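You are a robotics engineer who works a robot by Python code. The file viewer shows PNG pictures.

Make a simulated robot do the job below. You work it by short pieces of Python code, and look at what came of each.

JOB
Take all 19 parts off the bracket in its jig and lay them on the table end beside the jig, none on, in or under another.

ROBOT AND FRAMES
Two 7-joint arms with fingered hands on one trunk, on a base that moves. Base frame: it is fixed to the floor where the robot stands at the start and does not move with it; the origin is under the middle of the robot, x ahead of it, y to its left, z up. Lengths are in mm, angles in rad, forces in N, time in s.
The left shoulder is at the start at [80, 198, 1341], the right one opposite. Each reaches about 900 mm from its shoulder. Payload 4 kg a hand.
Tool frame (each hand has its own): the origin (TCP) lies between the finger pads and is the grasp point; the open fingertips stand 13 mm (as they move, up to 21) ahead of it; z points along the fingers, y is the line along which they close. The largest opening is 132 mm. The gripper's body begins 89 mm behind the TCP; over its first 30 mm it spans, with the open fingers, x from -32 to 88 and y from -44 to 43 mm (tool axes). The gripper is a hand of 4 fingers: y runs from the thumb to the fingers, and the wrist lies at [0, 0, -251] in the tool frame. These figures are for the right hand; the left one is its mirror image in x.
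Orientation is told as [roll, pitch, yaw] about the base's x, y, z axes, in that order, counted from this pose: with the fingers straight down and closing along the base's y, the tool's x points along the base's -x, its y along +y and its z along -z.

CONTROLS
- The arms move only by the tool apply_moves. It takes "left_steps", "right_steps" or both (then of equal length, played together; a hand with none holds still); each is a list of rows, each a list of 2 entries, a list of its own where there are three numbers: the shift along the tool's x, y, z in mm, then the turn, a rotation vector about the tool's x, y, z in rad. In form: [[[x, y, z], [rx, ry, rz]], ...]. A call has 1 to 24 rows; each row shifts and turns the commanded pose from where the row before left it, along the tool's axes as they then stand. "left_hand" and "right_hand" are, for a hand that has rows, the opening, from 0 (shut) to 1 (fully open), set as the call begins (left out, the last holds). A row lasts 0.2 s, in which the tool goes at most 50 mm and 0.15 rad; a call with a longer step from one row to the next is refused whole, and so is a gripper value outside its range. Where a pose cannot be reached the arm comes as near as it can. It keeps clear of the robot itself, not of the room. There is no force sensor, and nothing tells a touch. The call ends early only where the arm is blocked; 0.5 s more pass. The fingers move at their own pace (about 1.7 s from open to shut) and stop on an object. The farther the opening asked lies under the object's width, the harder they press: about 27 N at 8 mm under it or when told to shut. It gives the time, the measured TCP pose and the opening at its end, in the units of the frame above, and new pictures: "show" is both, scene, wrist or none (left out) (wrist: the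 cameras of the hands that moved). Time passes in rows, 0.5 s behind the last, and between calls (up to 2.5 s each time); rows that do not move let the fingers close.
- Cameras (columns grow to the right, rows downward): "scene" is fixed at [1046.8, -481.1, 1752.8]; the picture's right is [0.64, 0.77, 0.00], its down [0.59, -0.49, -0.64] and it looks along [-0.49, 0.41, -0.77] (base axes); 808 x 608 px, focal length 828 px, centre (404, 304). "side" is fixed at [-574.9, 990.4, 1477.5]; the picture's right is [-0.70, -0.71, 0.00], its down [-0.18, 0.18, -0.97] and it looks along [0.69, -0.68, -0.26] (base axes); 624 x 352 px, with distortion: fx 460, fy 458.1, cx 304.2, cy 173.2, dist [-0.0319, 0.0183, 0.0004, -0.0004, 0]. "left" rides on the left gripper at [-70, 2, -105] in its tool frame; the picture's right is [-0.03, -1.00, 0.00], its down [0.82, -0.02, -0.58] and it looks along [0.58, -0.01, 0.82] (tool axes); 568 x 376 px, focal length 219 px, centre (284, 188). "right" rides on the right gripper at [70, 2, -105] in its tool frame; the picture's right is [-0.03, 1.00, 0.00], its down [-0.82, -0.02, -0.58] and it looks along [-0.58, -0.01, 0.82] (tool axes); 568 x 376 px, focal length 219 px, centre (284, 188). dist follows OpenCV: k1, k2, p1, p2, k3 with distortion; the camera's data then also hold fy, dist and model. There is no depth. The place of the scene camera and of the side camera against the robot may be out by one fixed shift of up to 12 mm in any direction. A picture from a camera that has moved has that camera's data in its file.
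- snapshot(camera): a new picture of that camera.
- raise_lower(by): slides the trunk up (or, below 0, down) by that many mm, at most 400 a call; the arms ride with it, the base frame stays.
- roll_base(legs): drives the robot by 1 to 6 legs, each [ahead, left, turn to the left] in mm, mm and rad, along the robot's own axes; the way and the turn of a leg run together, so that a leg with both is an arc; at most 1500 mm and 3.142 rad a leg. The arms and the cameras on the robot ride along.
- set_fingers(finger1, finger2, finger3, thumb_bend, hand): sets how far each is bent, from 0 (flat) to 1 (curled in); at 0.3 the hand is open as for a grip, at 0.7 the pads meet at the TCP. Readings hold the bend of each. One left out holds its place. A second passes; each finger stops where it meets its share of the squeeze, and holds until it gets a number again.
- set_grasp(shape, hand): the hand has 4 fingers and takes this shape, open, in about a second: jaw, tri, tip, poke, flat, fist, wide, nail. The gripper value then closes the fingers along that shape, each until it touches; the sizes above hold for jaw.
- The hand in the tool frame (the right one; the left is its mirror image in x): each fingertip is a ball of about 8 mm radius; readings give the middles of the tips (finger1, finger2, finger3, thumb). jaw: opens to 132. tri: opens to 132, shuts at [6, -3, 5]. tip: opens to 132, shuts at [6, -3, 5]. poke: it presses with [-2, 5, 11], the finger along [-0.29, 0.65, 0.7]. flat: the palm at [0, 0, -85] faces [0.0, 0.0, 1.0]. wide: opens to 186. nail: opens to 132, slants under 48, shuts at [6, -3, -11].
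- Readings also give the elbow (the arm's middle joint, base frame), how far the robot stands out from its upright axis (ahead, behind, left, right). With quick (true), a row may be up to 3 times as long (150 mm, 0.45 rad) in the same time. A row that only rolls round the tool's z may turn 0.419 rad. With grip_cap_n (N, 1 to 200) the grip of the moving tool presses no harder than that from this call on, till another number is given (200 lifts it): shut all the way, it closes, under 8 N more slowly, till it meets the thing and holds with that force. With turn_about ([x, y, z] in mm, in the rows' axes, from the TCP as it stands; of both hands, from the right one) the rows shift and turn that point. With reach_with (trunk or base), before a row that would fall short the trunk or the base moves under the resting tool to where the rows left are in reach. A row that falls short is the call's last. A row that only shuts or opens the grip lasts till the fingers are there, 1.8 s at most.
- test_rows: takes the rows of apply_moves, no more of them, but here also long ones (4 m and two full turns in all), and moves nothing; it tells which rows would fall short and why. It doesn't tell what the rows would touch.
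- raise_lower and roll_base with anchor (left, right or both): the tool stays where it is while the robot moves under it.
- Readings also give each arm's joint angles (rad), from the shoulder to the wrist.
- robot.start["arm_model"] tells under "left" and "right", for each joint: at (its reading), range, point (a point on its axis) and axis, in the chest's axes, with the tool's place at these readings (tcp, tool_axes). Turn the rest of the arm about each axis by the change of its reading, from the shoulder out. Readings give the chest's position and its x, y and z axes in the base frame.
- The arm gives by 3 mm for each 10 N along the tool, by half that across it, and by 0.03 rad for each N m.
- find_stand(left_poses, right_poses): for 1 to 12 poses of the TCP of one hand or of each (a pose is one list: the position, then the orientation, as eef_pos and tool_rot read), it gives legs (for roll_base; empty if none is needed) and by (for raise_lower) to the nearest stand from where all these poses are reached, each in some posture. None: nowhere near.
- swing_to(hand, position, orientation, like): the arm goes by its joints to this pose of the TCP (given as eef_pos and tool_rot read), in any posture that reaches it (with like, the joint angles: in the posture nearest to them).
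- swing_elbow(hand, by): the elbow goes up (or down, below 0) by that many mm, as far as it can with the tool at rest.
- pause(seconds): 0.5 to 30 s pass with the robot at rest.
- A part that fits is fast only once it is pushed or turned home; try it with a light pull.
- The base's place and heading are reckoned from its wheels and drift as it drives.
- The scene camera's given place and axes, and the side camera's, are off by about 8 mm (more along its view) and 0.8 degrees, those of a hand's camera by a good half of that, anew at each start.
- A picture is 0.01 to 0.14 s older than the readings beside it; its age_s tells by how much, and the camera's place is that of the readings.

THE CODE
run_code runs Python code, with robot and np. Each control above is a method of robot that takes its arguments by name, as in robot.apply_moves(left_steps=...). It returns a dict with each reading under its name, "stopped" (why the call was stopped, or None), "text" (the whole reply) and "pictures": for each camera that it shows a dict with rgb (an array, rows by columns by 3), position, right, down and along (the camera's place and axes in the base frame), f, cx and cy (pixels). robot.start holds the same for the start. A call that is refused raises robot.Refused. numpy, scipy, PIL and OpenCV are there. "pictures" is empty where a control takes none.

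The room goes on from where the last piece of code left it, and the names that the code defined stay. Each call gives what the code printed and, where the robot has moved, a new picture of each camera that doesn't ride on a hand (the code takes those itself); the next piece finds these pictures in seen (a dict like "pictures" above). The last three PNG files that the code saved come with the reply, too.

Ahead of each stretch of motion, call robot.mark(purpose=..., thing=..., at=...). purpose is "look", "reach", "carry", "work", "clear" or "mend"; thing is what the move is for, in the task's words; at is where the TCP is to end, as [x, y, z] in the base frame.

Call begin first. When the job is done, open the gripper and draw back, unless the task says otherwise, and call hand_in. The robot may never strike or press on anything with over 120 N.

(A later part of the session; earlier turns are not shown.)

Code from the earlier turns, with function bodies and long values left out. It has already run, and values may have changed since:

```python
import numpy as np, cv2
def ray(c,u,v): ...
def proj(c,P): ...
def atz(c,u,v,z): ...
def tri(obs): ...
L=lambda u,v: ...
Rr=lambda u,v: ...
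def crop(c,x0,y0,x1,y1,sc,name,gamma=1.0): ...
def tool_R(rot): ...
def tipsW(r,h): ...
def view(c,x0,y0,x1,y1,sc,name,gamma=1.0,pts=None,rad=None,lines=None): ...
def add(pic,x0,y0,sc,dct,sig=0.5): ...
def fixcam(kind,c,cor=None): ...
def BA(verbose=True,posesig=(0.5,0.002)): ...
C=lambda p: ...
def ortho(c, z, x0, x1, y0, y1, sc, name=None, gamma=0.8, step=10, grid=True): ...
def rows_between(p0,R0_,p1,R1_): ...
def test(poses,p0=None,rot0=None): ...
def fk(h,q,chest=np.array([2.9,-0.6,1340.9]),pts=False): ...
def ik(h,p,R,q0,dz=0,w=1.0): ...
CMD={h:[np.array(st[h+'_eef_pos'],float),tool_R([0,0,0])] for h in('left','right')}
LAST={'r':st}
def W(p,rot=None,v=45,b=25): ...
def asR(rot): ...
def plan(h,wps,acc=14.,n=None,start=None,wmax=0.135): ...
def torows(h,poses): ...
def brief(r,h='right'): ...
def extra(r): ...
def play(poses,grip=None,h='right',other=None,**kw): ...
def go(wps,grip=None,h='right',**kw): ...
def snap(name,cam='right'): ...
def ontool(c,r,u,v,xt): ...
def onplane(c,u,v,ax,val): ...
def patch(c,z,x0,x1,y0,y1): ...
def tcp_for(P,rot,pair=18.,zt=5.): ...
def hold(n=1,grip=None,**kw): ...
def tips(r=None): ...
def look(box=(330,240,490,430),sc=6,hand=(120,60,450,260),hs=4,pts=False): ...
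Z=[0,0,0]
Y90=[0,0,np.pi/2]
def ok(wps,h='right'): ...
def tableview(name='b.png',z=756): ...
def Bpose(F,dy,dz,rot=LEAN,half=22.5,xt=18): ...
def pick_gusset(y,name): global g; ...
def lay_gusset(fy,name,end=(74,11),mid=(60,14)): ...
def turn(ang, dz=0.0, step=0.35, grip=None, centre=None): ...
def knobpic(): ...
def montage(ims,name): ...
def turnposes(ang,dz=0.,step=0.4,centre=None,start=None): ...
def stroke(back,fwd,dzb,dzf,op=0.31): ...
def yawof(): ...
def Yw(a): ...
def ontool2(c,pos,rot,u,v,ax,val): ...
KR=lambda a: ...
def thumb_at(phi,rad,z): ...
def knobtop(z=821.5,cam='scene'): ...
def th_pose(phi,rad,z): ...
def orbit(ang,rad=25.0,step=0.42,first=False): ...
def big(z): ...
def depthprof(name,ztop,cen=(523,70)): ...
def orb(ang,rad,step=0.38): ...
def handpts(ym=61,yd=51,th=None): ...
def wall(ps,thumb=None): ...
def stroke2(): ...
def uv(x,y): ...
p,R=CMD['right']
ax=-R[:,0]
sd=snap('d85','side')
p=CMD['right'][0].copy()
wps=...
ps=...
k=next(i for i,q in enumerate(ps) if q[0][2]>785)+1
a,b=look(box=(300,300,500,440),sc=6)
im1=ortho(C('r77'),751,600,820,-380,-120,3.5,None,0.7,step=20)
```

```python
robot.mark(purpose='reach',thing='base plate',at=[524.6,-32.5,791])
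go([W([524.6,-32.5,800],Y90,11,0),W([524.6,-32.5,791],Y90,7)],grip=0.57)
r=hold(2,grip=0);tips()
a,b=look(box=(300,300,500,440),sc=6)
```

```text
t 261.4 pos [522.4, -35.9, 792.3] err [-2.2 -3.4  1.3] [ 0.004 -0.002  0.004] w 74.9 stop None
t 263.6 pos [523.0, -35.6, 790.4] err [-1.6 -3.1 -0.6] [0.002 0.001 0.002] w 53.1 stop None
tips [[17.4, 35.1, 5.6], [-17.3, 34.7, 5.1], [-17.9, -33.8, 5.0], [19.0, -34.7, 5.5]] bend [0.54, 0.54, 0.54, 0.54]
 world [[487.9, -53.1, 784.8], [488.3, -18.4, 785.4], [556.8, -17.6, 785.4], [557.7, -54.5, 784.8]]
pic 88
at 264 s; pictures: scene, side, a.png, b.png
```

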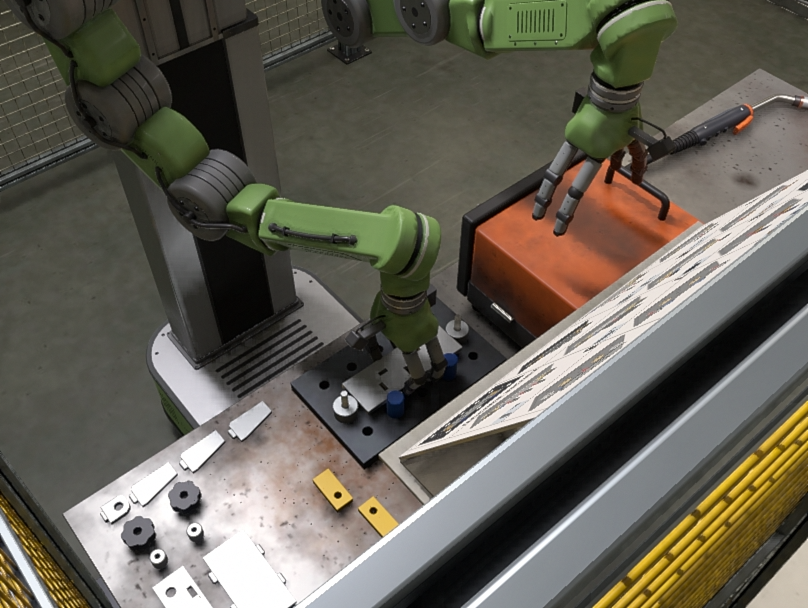

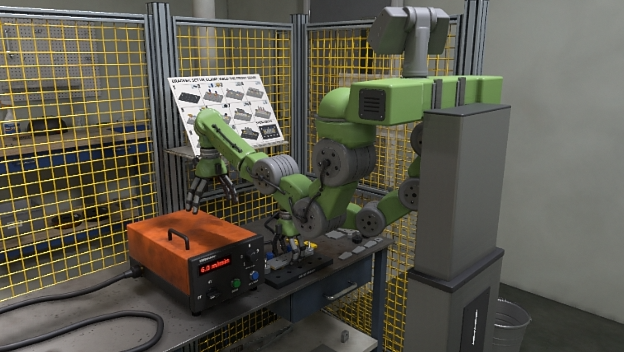

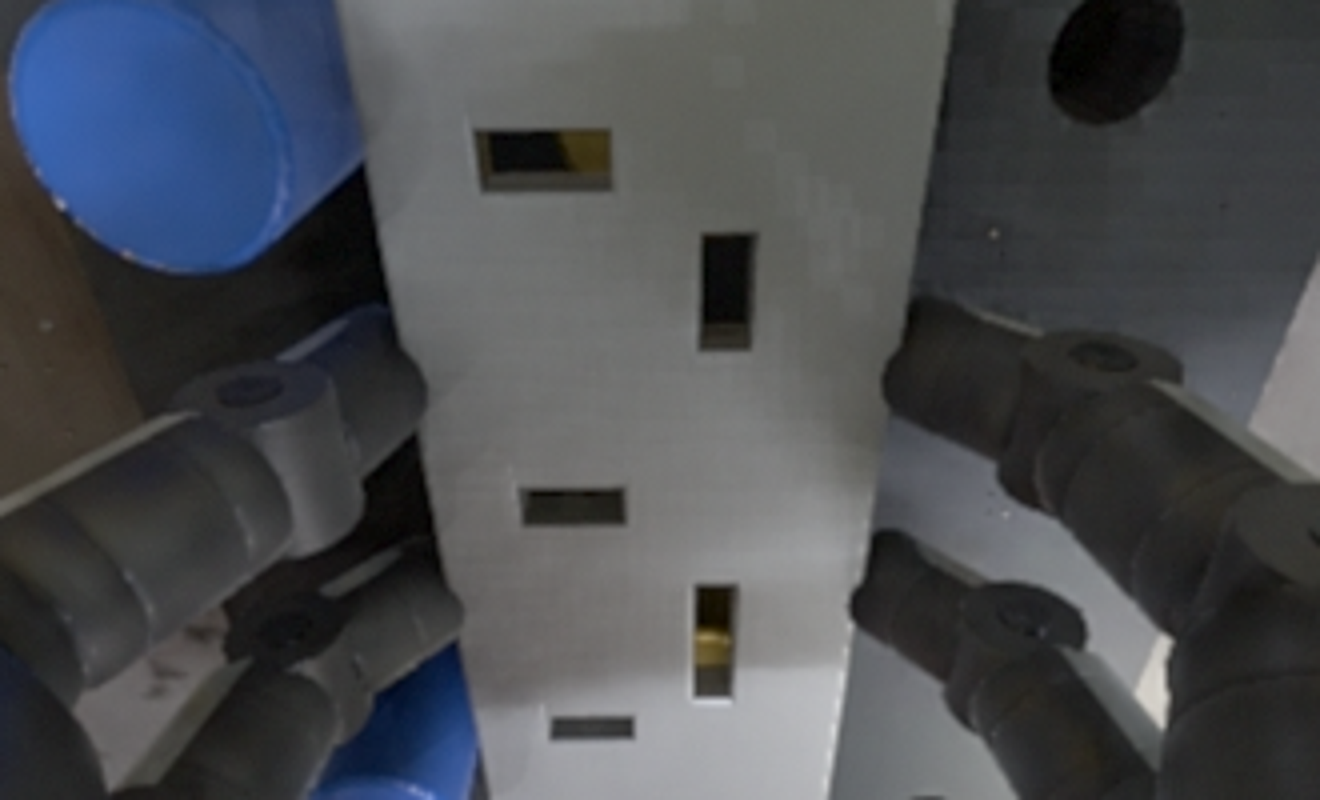

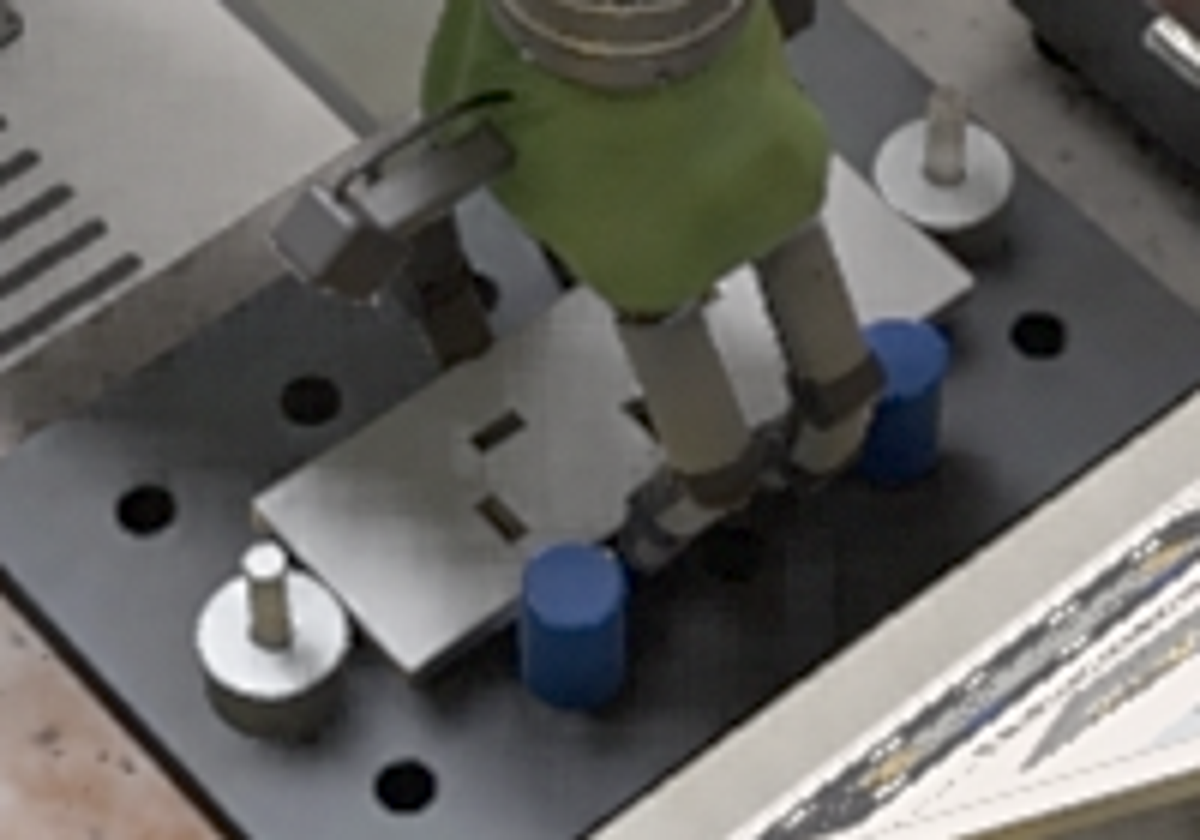

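```python
p=CMD['right'][0].copy()
robot.mark(purpose='carry',thing='base plate',at=[661,-279.5,762.5])
go([W(p+[-0.8,0,12],None,4,0),W(p+[-2,0,52],None,12)])
tips()
a,b=look(box=(300,300,500,440),sc=6)
sd=snap('d89','side');view(sd,250,215,340,290,12,'c.png',0.6)
```

```text
t 266.0 pos [521.4, -34.1, 842.8] err [-1.2 -1.6 -0.2] [ 0.002 -0.001  0.002] w 53.1 stop None
tips [[17.4, 35.1, 5.6], [-17.3, 34.7, 5.1], [-17.9, -33.8, 5.0], [19.0, -34.7, 5.5]] bend [0.54, 0.54, 0.54, 0.54]
 world [[486.3, -51.6, 837.1], [486.7, -16.9, 837.7], [555.2, -16.1, 837.9], [556.1, -53.0, 837.3]]
pic 89
at 266 s; pictures: scene, side, a.png, b.png, c.png
```

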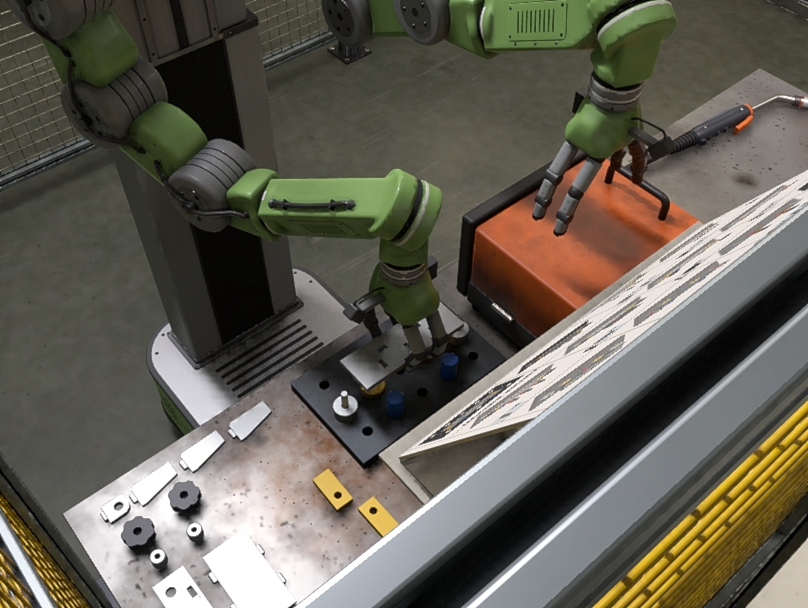

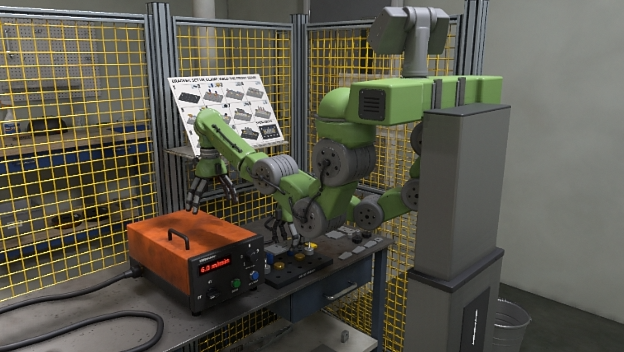

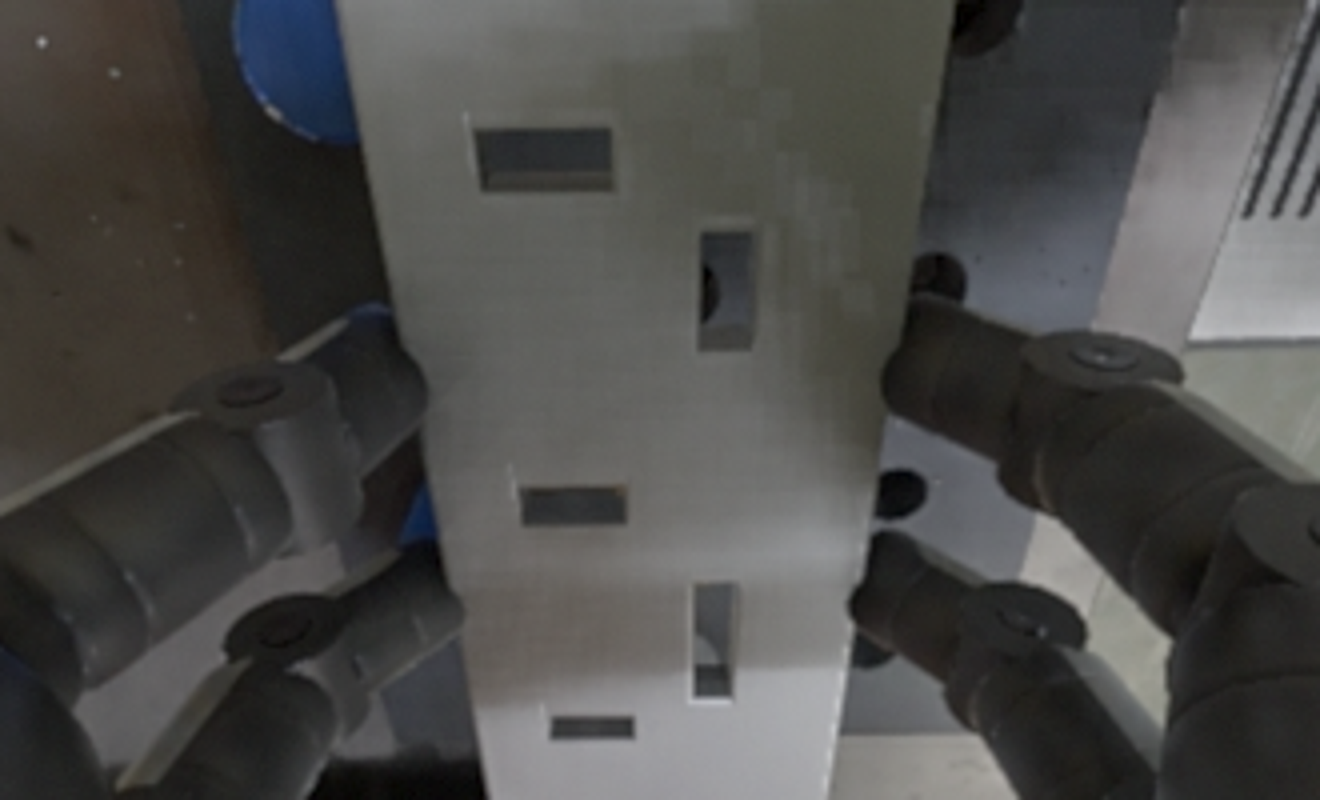

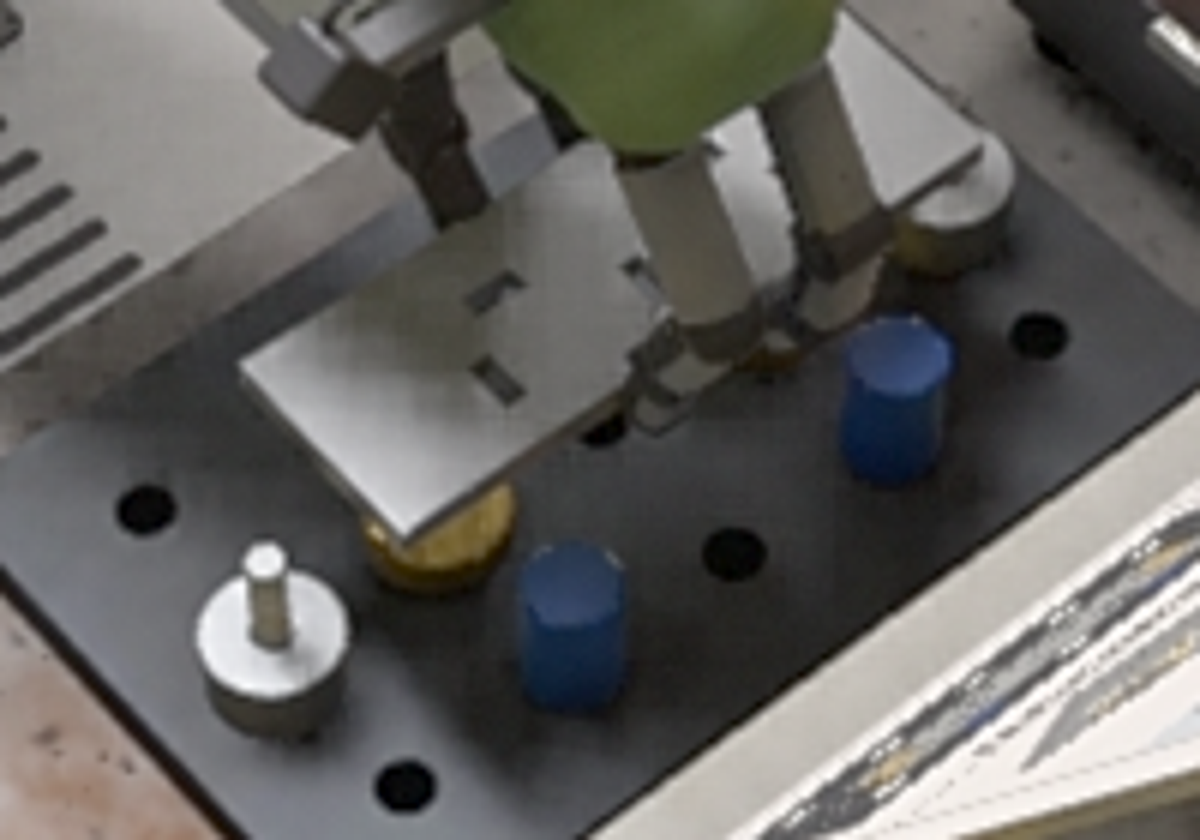

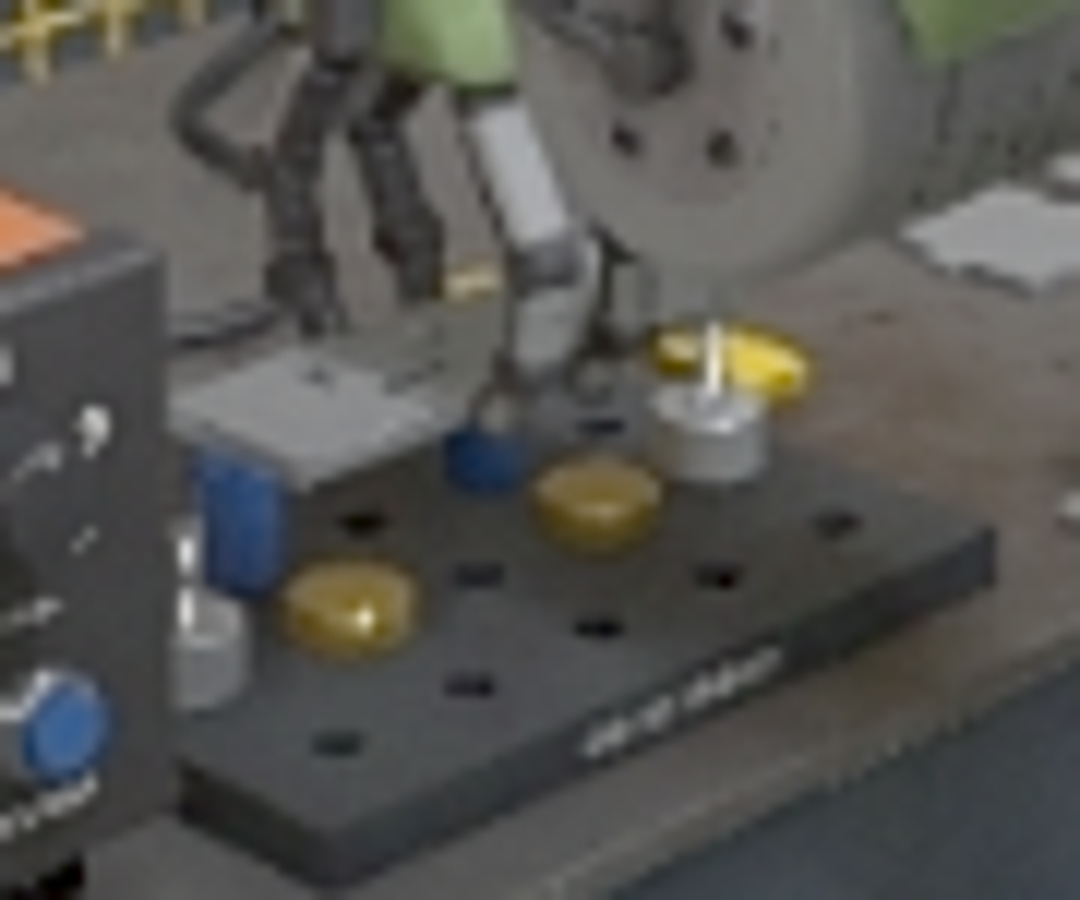

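```python
wps=[W([575,-150,852],Yw(1.0),35,40),W([656,-276,828],Z,35,20),W([661,-279.5,778],Z,22,0),W([661,-279.5,762.8],Z,6)]
assert ok(wps)
robot.mark(purpose='carry',thing='base plate',at=[661,-279.5,762.8])
r=go(wps);tips()
assert r['right_grip_width']>48
robot.mark(purpose='clear',thing='base plate',at=[661,-279.5,800])
hold(1,grip=0.50);tips()
a,b=look(box=(280,280,520,470),sc=5)
ortho(b,783,480,600,-170,100,4.5,'c.png',0.8,step=10)
```

```text
every row is in reach
t 269.9 pos [660.2, -282.9, 764.9] err [-0.8 -3.4  2.1] [ 0.002 -0.002  0.001] w 53.1 stop None
tips [[17.4, 35.1, 5.6], [-17.3, 34.7, 5.1], [-17.9, -33.8, 5.0], [19.0, -34.7, 5.5]] bend [0.54, 0.54, 0.54, 0.54]
 world [[642.8, -247.8, 759.3], [677.5, -248.2, 759.9], [678.1, -316.7, 759.9], [641.2, -317.6, 759.3]]
t 271.4 pos [660.0, -282.6, 765.1] err [-1.  -3.1  2.3] [ 0.003 -0.006  0.001] w 67.5 stop None
tips [[18.6, 42.7, 5.4], [-17.9, 43.0, 4.5], [-17.6, -43.5, 5.5], [19.1, -40.7, 4.9]] bend [0.49, 0.49, 0.49, 0.5]
 world [[641.4, -239.9, 759.7], [677.9, -239.6, 760.8], [677.7, -326.1, 759.6], [641.0, -323.3, 760.0]]
pic 90
at 271 s; pictures: scene, side, a.png, b.png, c.png
```

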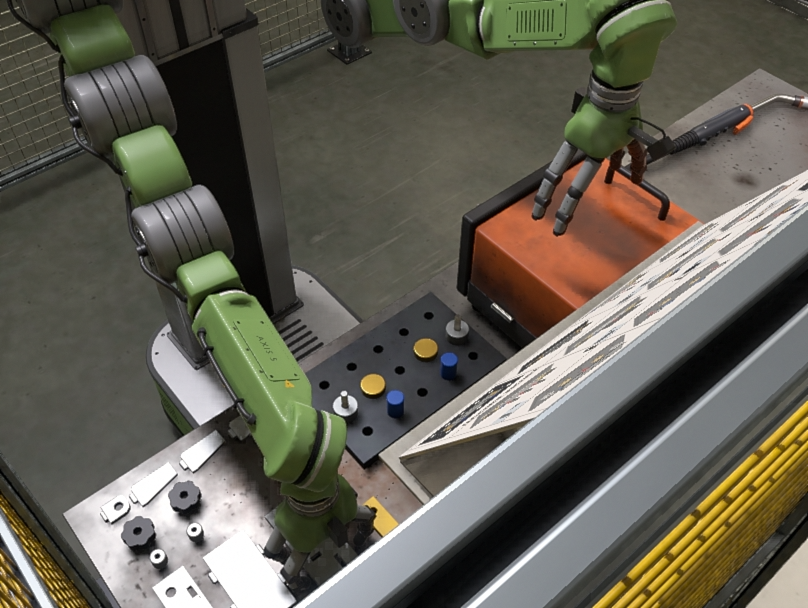

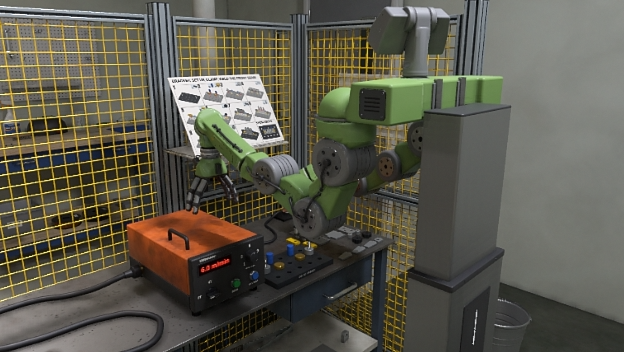

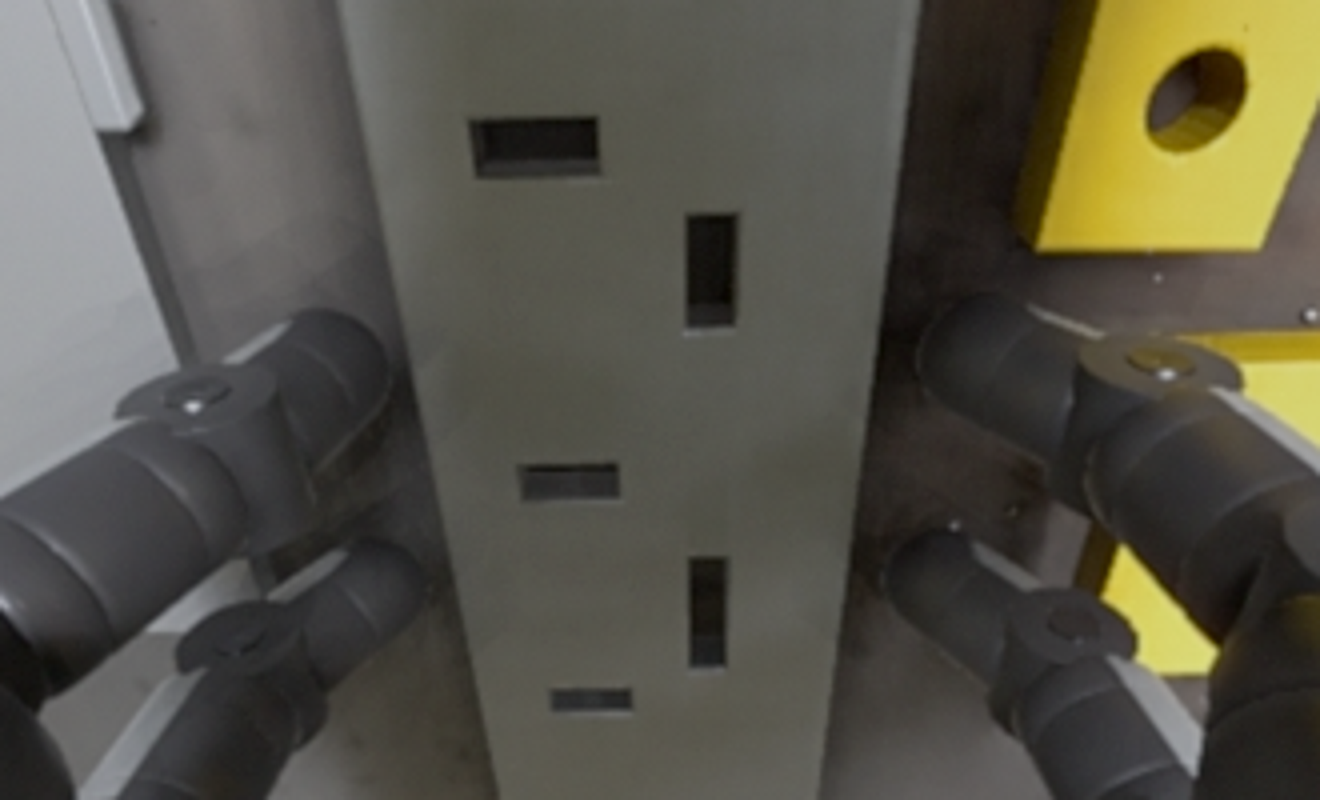

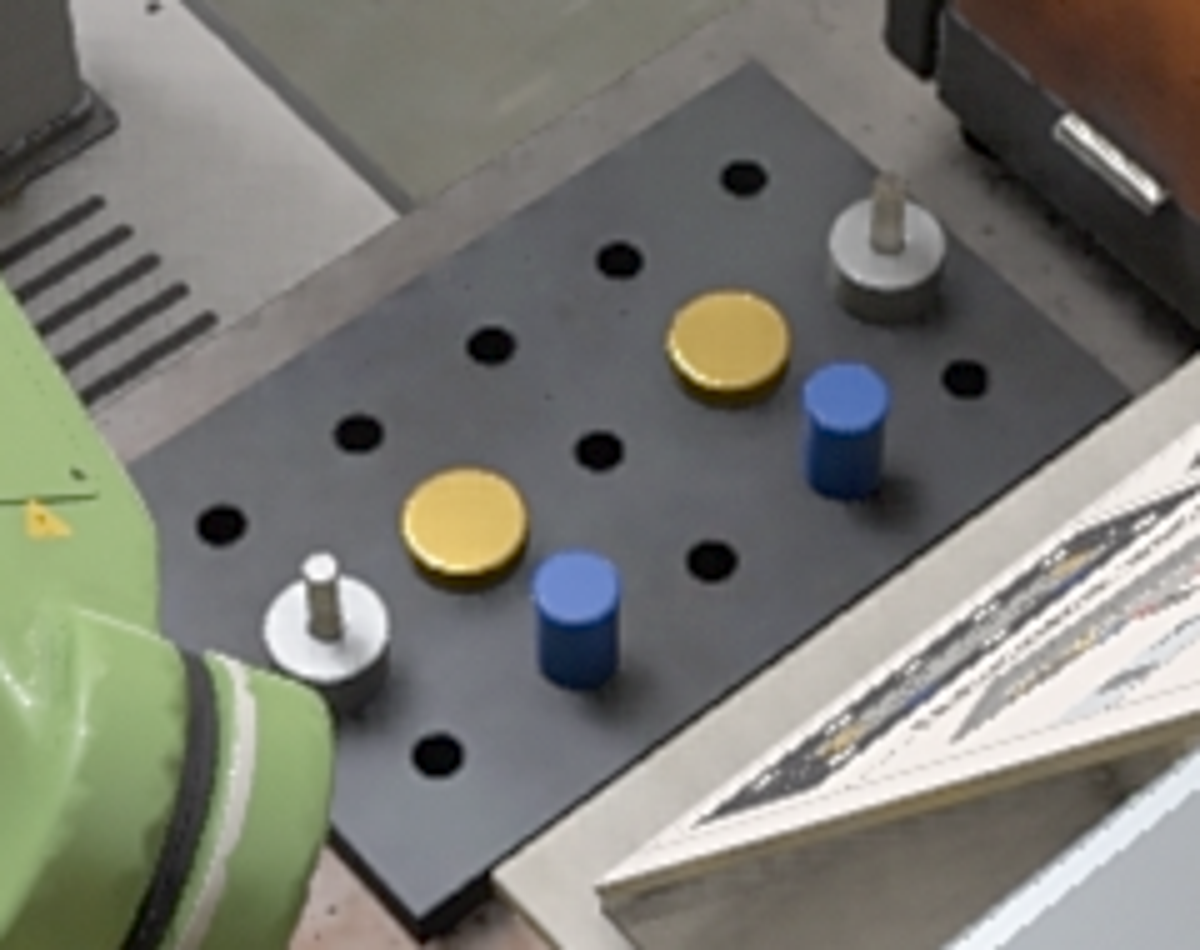

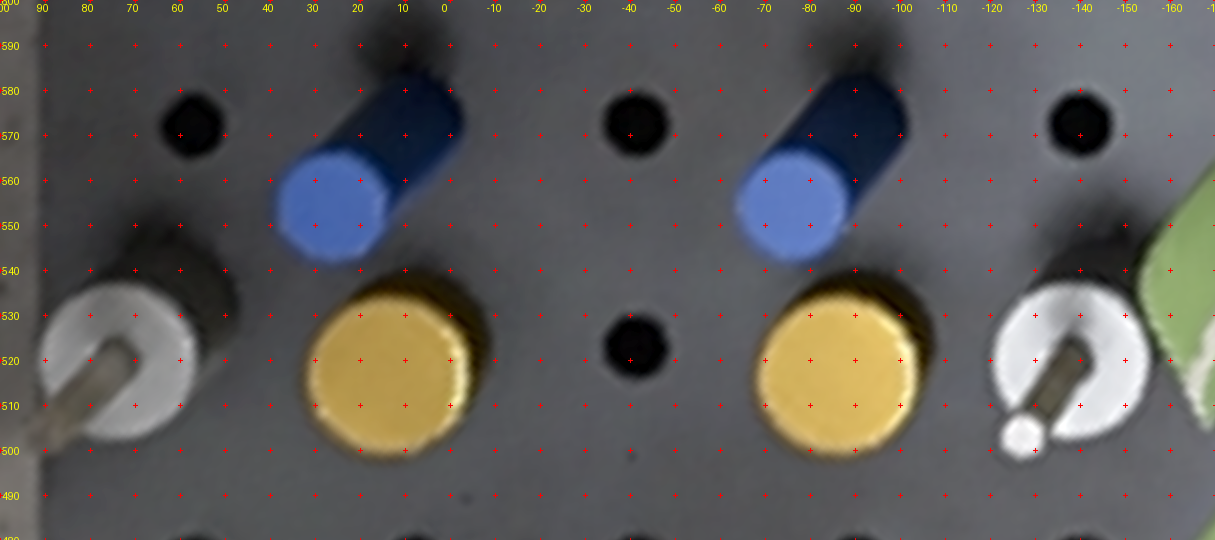

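```python
b=LAST['cs']
def circ(c,z,x,y,r0):
    # fit the bright disc round (x,y) at height z
    sc=6;im=np.array(ortho(c,z,x-28,x+28,y-28,y+28,sc,None,1.0,grid=False)).astype(float).sum(2)
    pts=[]
    for t in np.linspace(0,2*np.pi,72,endpoint=False):
        rr=np.arange(r0-4,r0+4,0.1);u=(28+rr*np.cos(t))*sc-.5;v=(28+rr*np.sin(t))*sc-.5
        g=np.gradient(cv2.remap(im.astype(np.float32),u[None].astype(np.float32),v[None].astype(np.float32),cv2.INTER_LINEAR)[0])
        i=g.argmin();pts.append((x-rr[i]*np.sin(t),y-rr[i]*np.cos(t)))
    P=np.array(pts);m=np.ones(len(P),bool)
    for _ in range(4):
        A=np.c_[2*P[m],np.ones(m.sum())];s=np.linalg.lstsq(A,(P[m]**2).sum(1),rcond=None)[0];R=np.sqrt(s[2]+s[0]**2+s[1]**2)
        e=np.abs(np.linalg.norm(P-s[:2],axis=1)-R);m=e<max(0.5,np.percentile(e,75))
    return np.round([s[0],s[1],R],1)
for nm,z,x,y,r0 in [('sp1',790,523,-140.5,17),('sp2',790,523,70,17),('r1',782,517,-86,18),('r2',782,517,14,18),('st1',806.5,566.8,-86,12),('st2',806.5,566.8,14,12)]:
    print(nm,circ(b,z,x,y,r0))
wps=[W([659,-278,800],None,28,18),W([590,-205,848],Yw(0.8),45,40),W([524.8,-138,838],Y90,40)]
assert ok(wps)
robot.mark(purpose='reach',thing='right spacer',at=[524.8,-138,838])
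go(wps)
a,b=look(box=None,pts=True);tips()
tableview('b.png');ortho(a,790,490,560,-180,-100,10,'c.png',0.8);print(circ(a,790,522,-141,17))
```

```text
sp1 [ 523.4 -140.6   16.9]
sp2 [523.4  69.8  17. ]
r1 [516.1 -85.9  17.3]
r2 [515.9  14.2  17.4]
st1 [566.2 -86.3  11.2]
st2 [565.8  13.8  11.7]
every row is in reach
t 275.0 pos [524.8, -140.0, 839.7] err [ 0.  -2.   1.7] [ 0.    -0.005  0.001] w 66.3 stop None
pic 91
tips [[19.2, 41.4, 5.5], [-18.3, 40.9, 4.7], [-18.4, -41.1, 5.2], [19.1, -40.7, 4.9]] bend [0.5, 0.5, 0.5, 0.5]
 world [[483.5, -159.2, 834.0], [483.9, -121.7, 834.8], [565.9, -121.6, 834.7], [565.5, -159.1, 835.0]]
[ 522.3 -140.8   17. ]
at 275 s; pictures: scene, side, a.png, b.png, c.png
```

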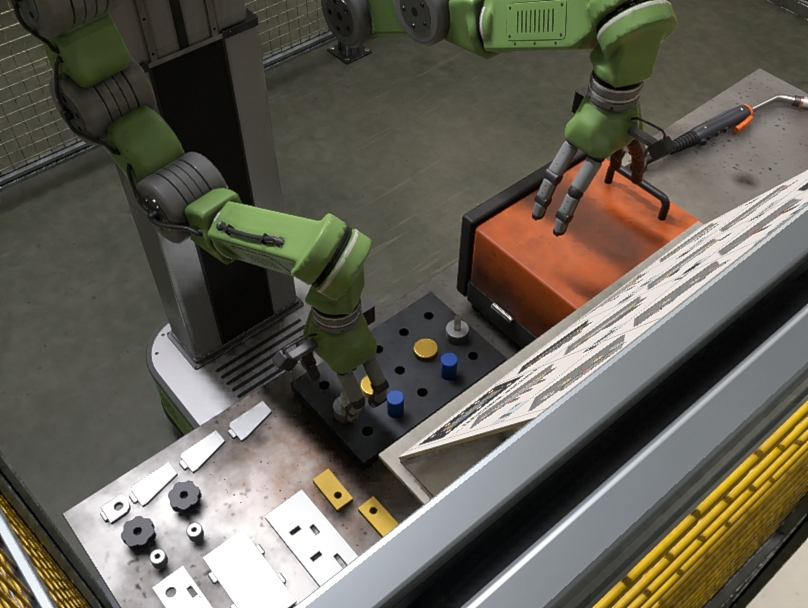

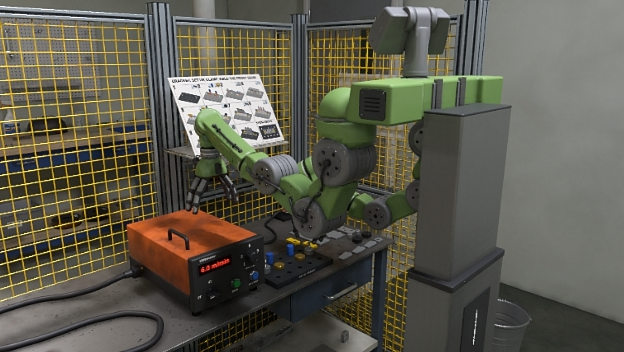

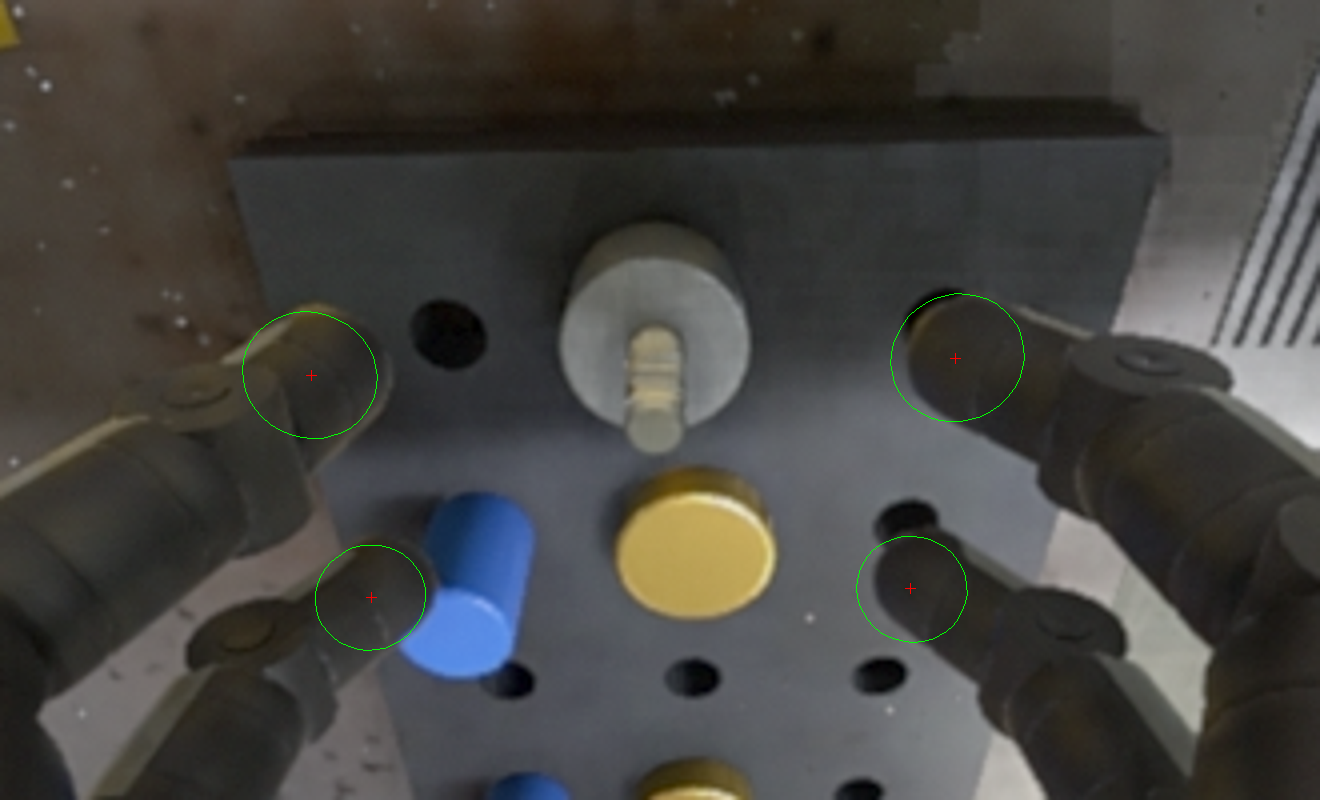

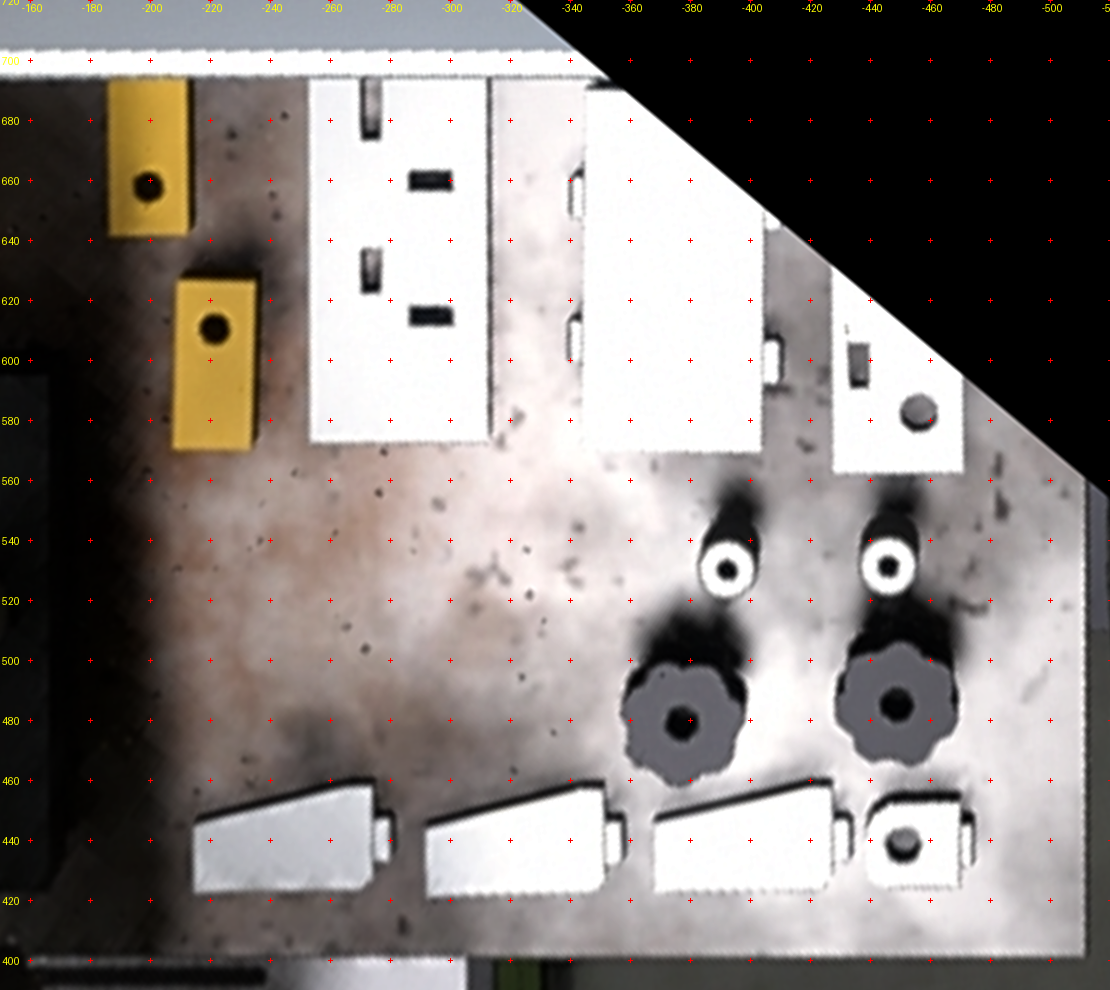

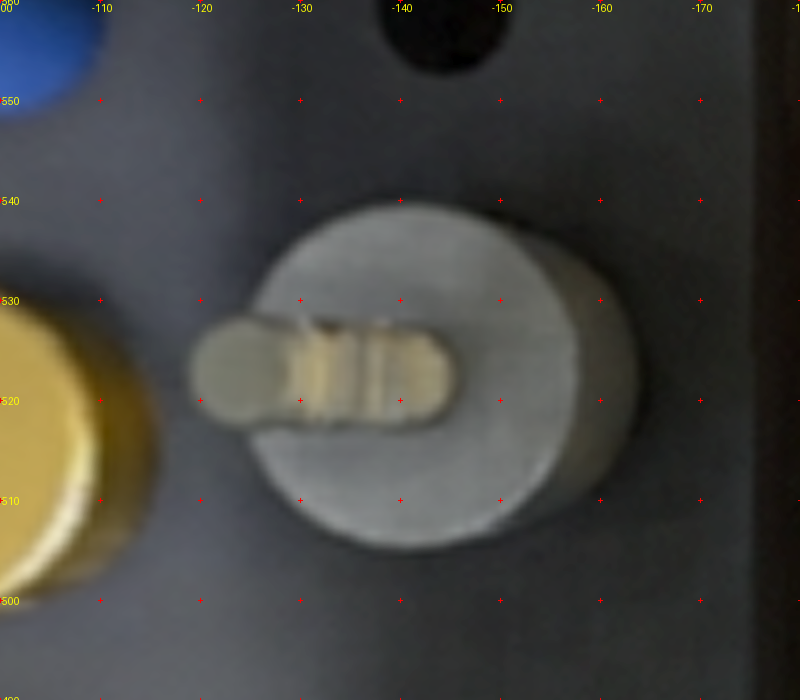

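```python
robot.mark(purpose='reach',thing='right spacer',at=[524.5,-138,786])
go([W([524.5,-138,798],Y90,18,0),W([524.5,-138,786],Y90,8)],grip=0.25)
r=hold(2,grip=0,grip_cap_n=16);tips()
a,b=look(box=(300,330,420,440),sc=8)
t=np.array(r['right_fingertips']);g=[t[0,1]-t[3,1]-16,t[1,1]-t[2,1]-16];print('gaps',g)
if 0<min(g) and max(g)<20:
    p=CMD['right'][0].copy()
    robot.mark(purpose='carry',thing='right spacer',at=[490,-324,766])
    go([W(p+[0,-0.5,10],None,5,0),W(p+[0,-0.8,59],None,14)]);tips()
    view(a,120,60,450,260,3,'c.png',0.75)
    a,b=look(box=(300,330,420,440),sc=8)
```

```text
t 276.4 pos [523.5, -139.9, 786.9] err [-1.  -1.9  0.9] [ 0.     0.001 -0.001] w 31.2 stop None
t 277.9 pos [523.2, -139.7, 786.8] err [-1.3 -1.7  0.8] [ 0.     0.001 -0.001] w 12.8 stop None
tips [[18.1, 12.5, 3.0], [-17.3, 8.8, 3.8], [-18.2, -10.1, 4.4], [20.3, -10.7, 3.2]] bend [0.68, 0.7, 0.69, 0.66]
 world [[510.7, -157.8, 783.8], [514.4, -122.4, 783.0], [533.3, -121.5, 782.4], [533.9, -160.0, 783.6]]
pic 92
gaps [np.float64(7.199999999999999), np.float64(2.8999999999999986)]
t 279.8 pos [521.3, -141.2, 846.5] err [-3.2 -2.4  1.5] [-0.    -0.001 -0.001] w 11.7 stop None
tips [[18.1, 12.5, 3.0], [-17.3, 8.8, 3.8], [-17.8, -9.8, 5.1], [20.3, -10.7, 3.2]] bend [0.68, 0.7, 0.69, 0.66]
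 world [[508.8, -159.3, 843.5], [512.5, -123.9, 842.7], [531.1, -123.4, 841.4], [532.0, -161.5, 843.3]]
pic 93
at 280 s; pictures: scene, side, c.png, a.png, b.png
```

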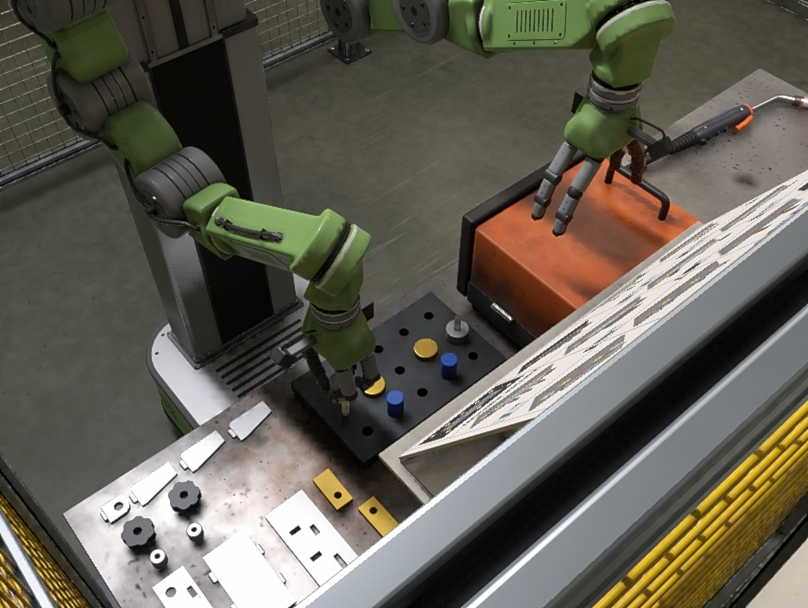

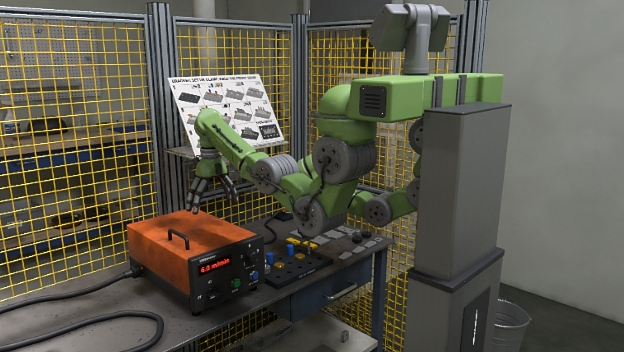

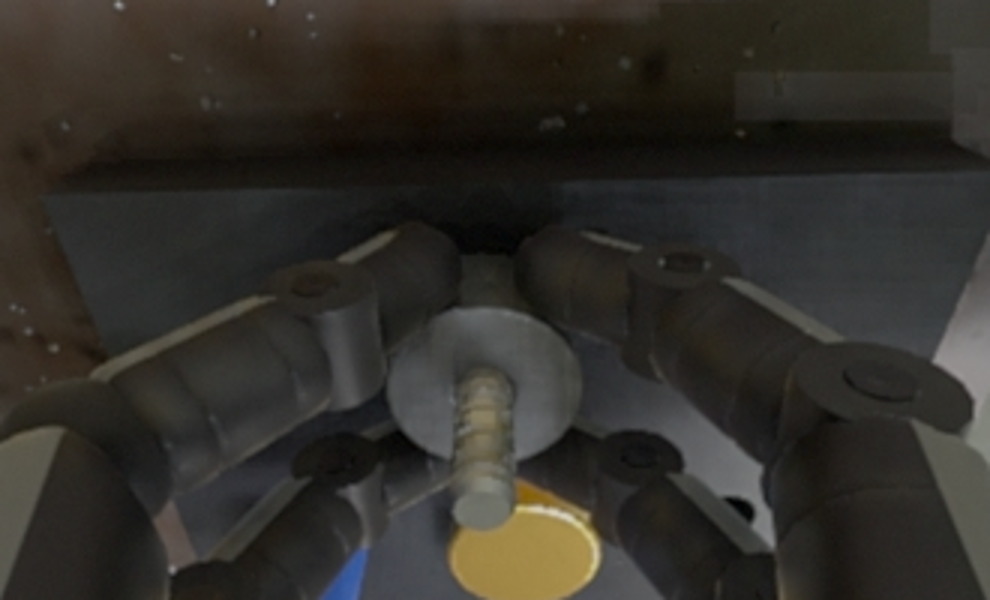

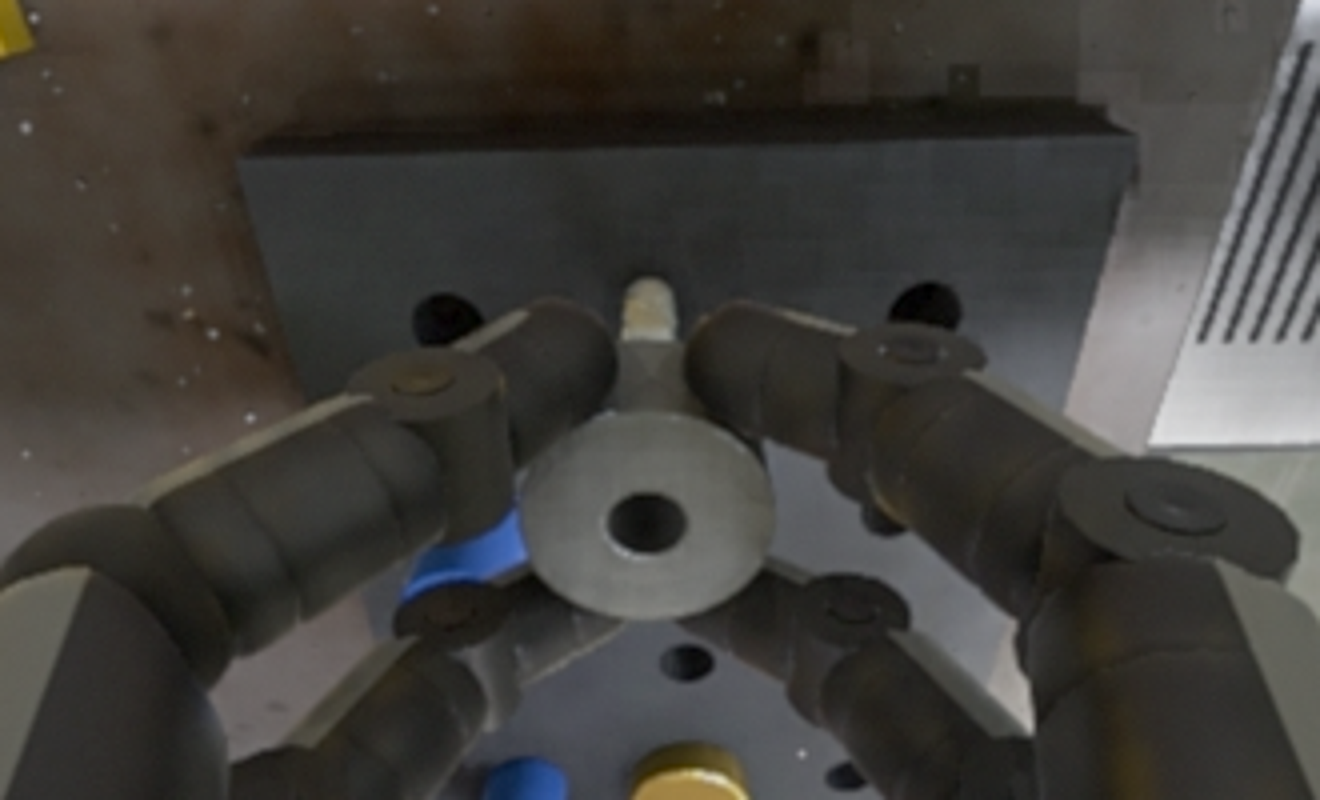

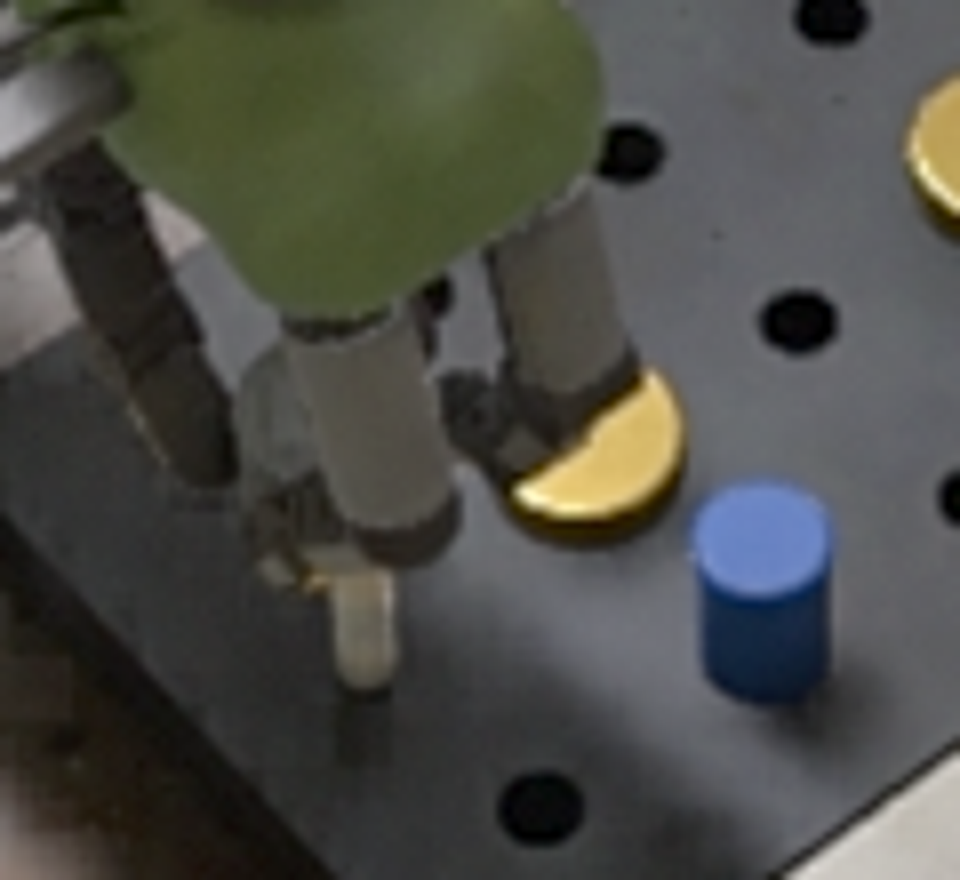

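```python
wps=[W([505,-235,842],Y90,45,40),W([491.5,-321,800],Y90,45,14),W([491.5,-322.5,777],Y90,22,0),W([491.5,-322.5,766],Y90,6)]
assert ok(wps)
robot.mark(purpose='carry',thing='right spacer',at=[491.5,-322.5,766])
r=go(wps);tips()
a,b=look(box=None);view(a,120,60,450,260,3,'c.png',0.75)
robot.mark(purpose='clear',thing='right spacer',at=[491.5,-322.5,800])
hold(1,grip=0.24)
L2=[0,-0.09,np.pi/2]
wps=[W([491,-322.5,808],None,28,20),W([510,-160,856],Y90,48,50),W([523,45,852],L2,48,15),W([524.5,71.3,838],L2,25)]
w=wall(plan('right',wps));print(w)
if ok(wps) and w.max()<121:
    robot.mark(purpose='reach',thing='left spacer',at=[524.5,71.3,838])
    go(wps)
    a,b=look(box=None,pts=True);tips()
    tableview('b.png');print(circ(a,790,522,70,17))
```

```text
every row is in reach
t 283.0 pos [490.5, -325.0, 766.9] err [-1.  -2.5  0.9] [ 0.     0.001 -0.001] w 11.6 stop None
tips [[18.1, 12.5, 3.0], [-17.3, 8.8, 3.8], [-17.8, -9.8, 5.1], [20.3, -10.7, 3.2]] bend [0.68, 0.7, 0.69, 0.66]
 world [[478.0, -343.1, 763.9], [481.7, -307.7, 763.1], [500.3, -307.2, 761.8], [501.2, -345.3, 763.7]]
pic 94
t 284.5 pos [490.5, -325.1, 767.0] err [-1.  -2.6  1. ] [ 0.     0.001 -0.001] w 33.2 stop None
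[-270. -268. -244. -203. -179. -135.  -95.  -49.   -4.   39.   70.   89.
   97.]
every row is in reach
t 288.1 pos [522.7, 70.0, 839.0] err [-1.8 -1.3  1. ] [ 0.     0.002 -0.003] w 33.1 stop None
pic 95
tips [[17.2, 23.8, 4.6], [-17.9, 24.2, 4.7], [-18.6, -24.5, 5.0], [17.8, -23.4, 4.8]] bend [0.6, 0.6, 0.61, 0.6]
 world [[498.8, 53.3, 832.9], [498.5, 88.3, 836.0], [547.2, 88.9, 835.6], [546.0, 52.6, 832.6]]
[521.4  70.2  17.2]
at 288 s; pictures: scene, side, c.png, a.png, b.png
```

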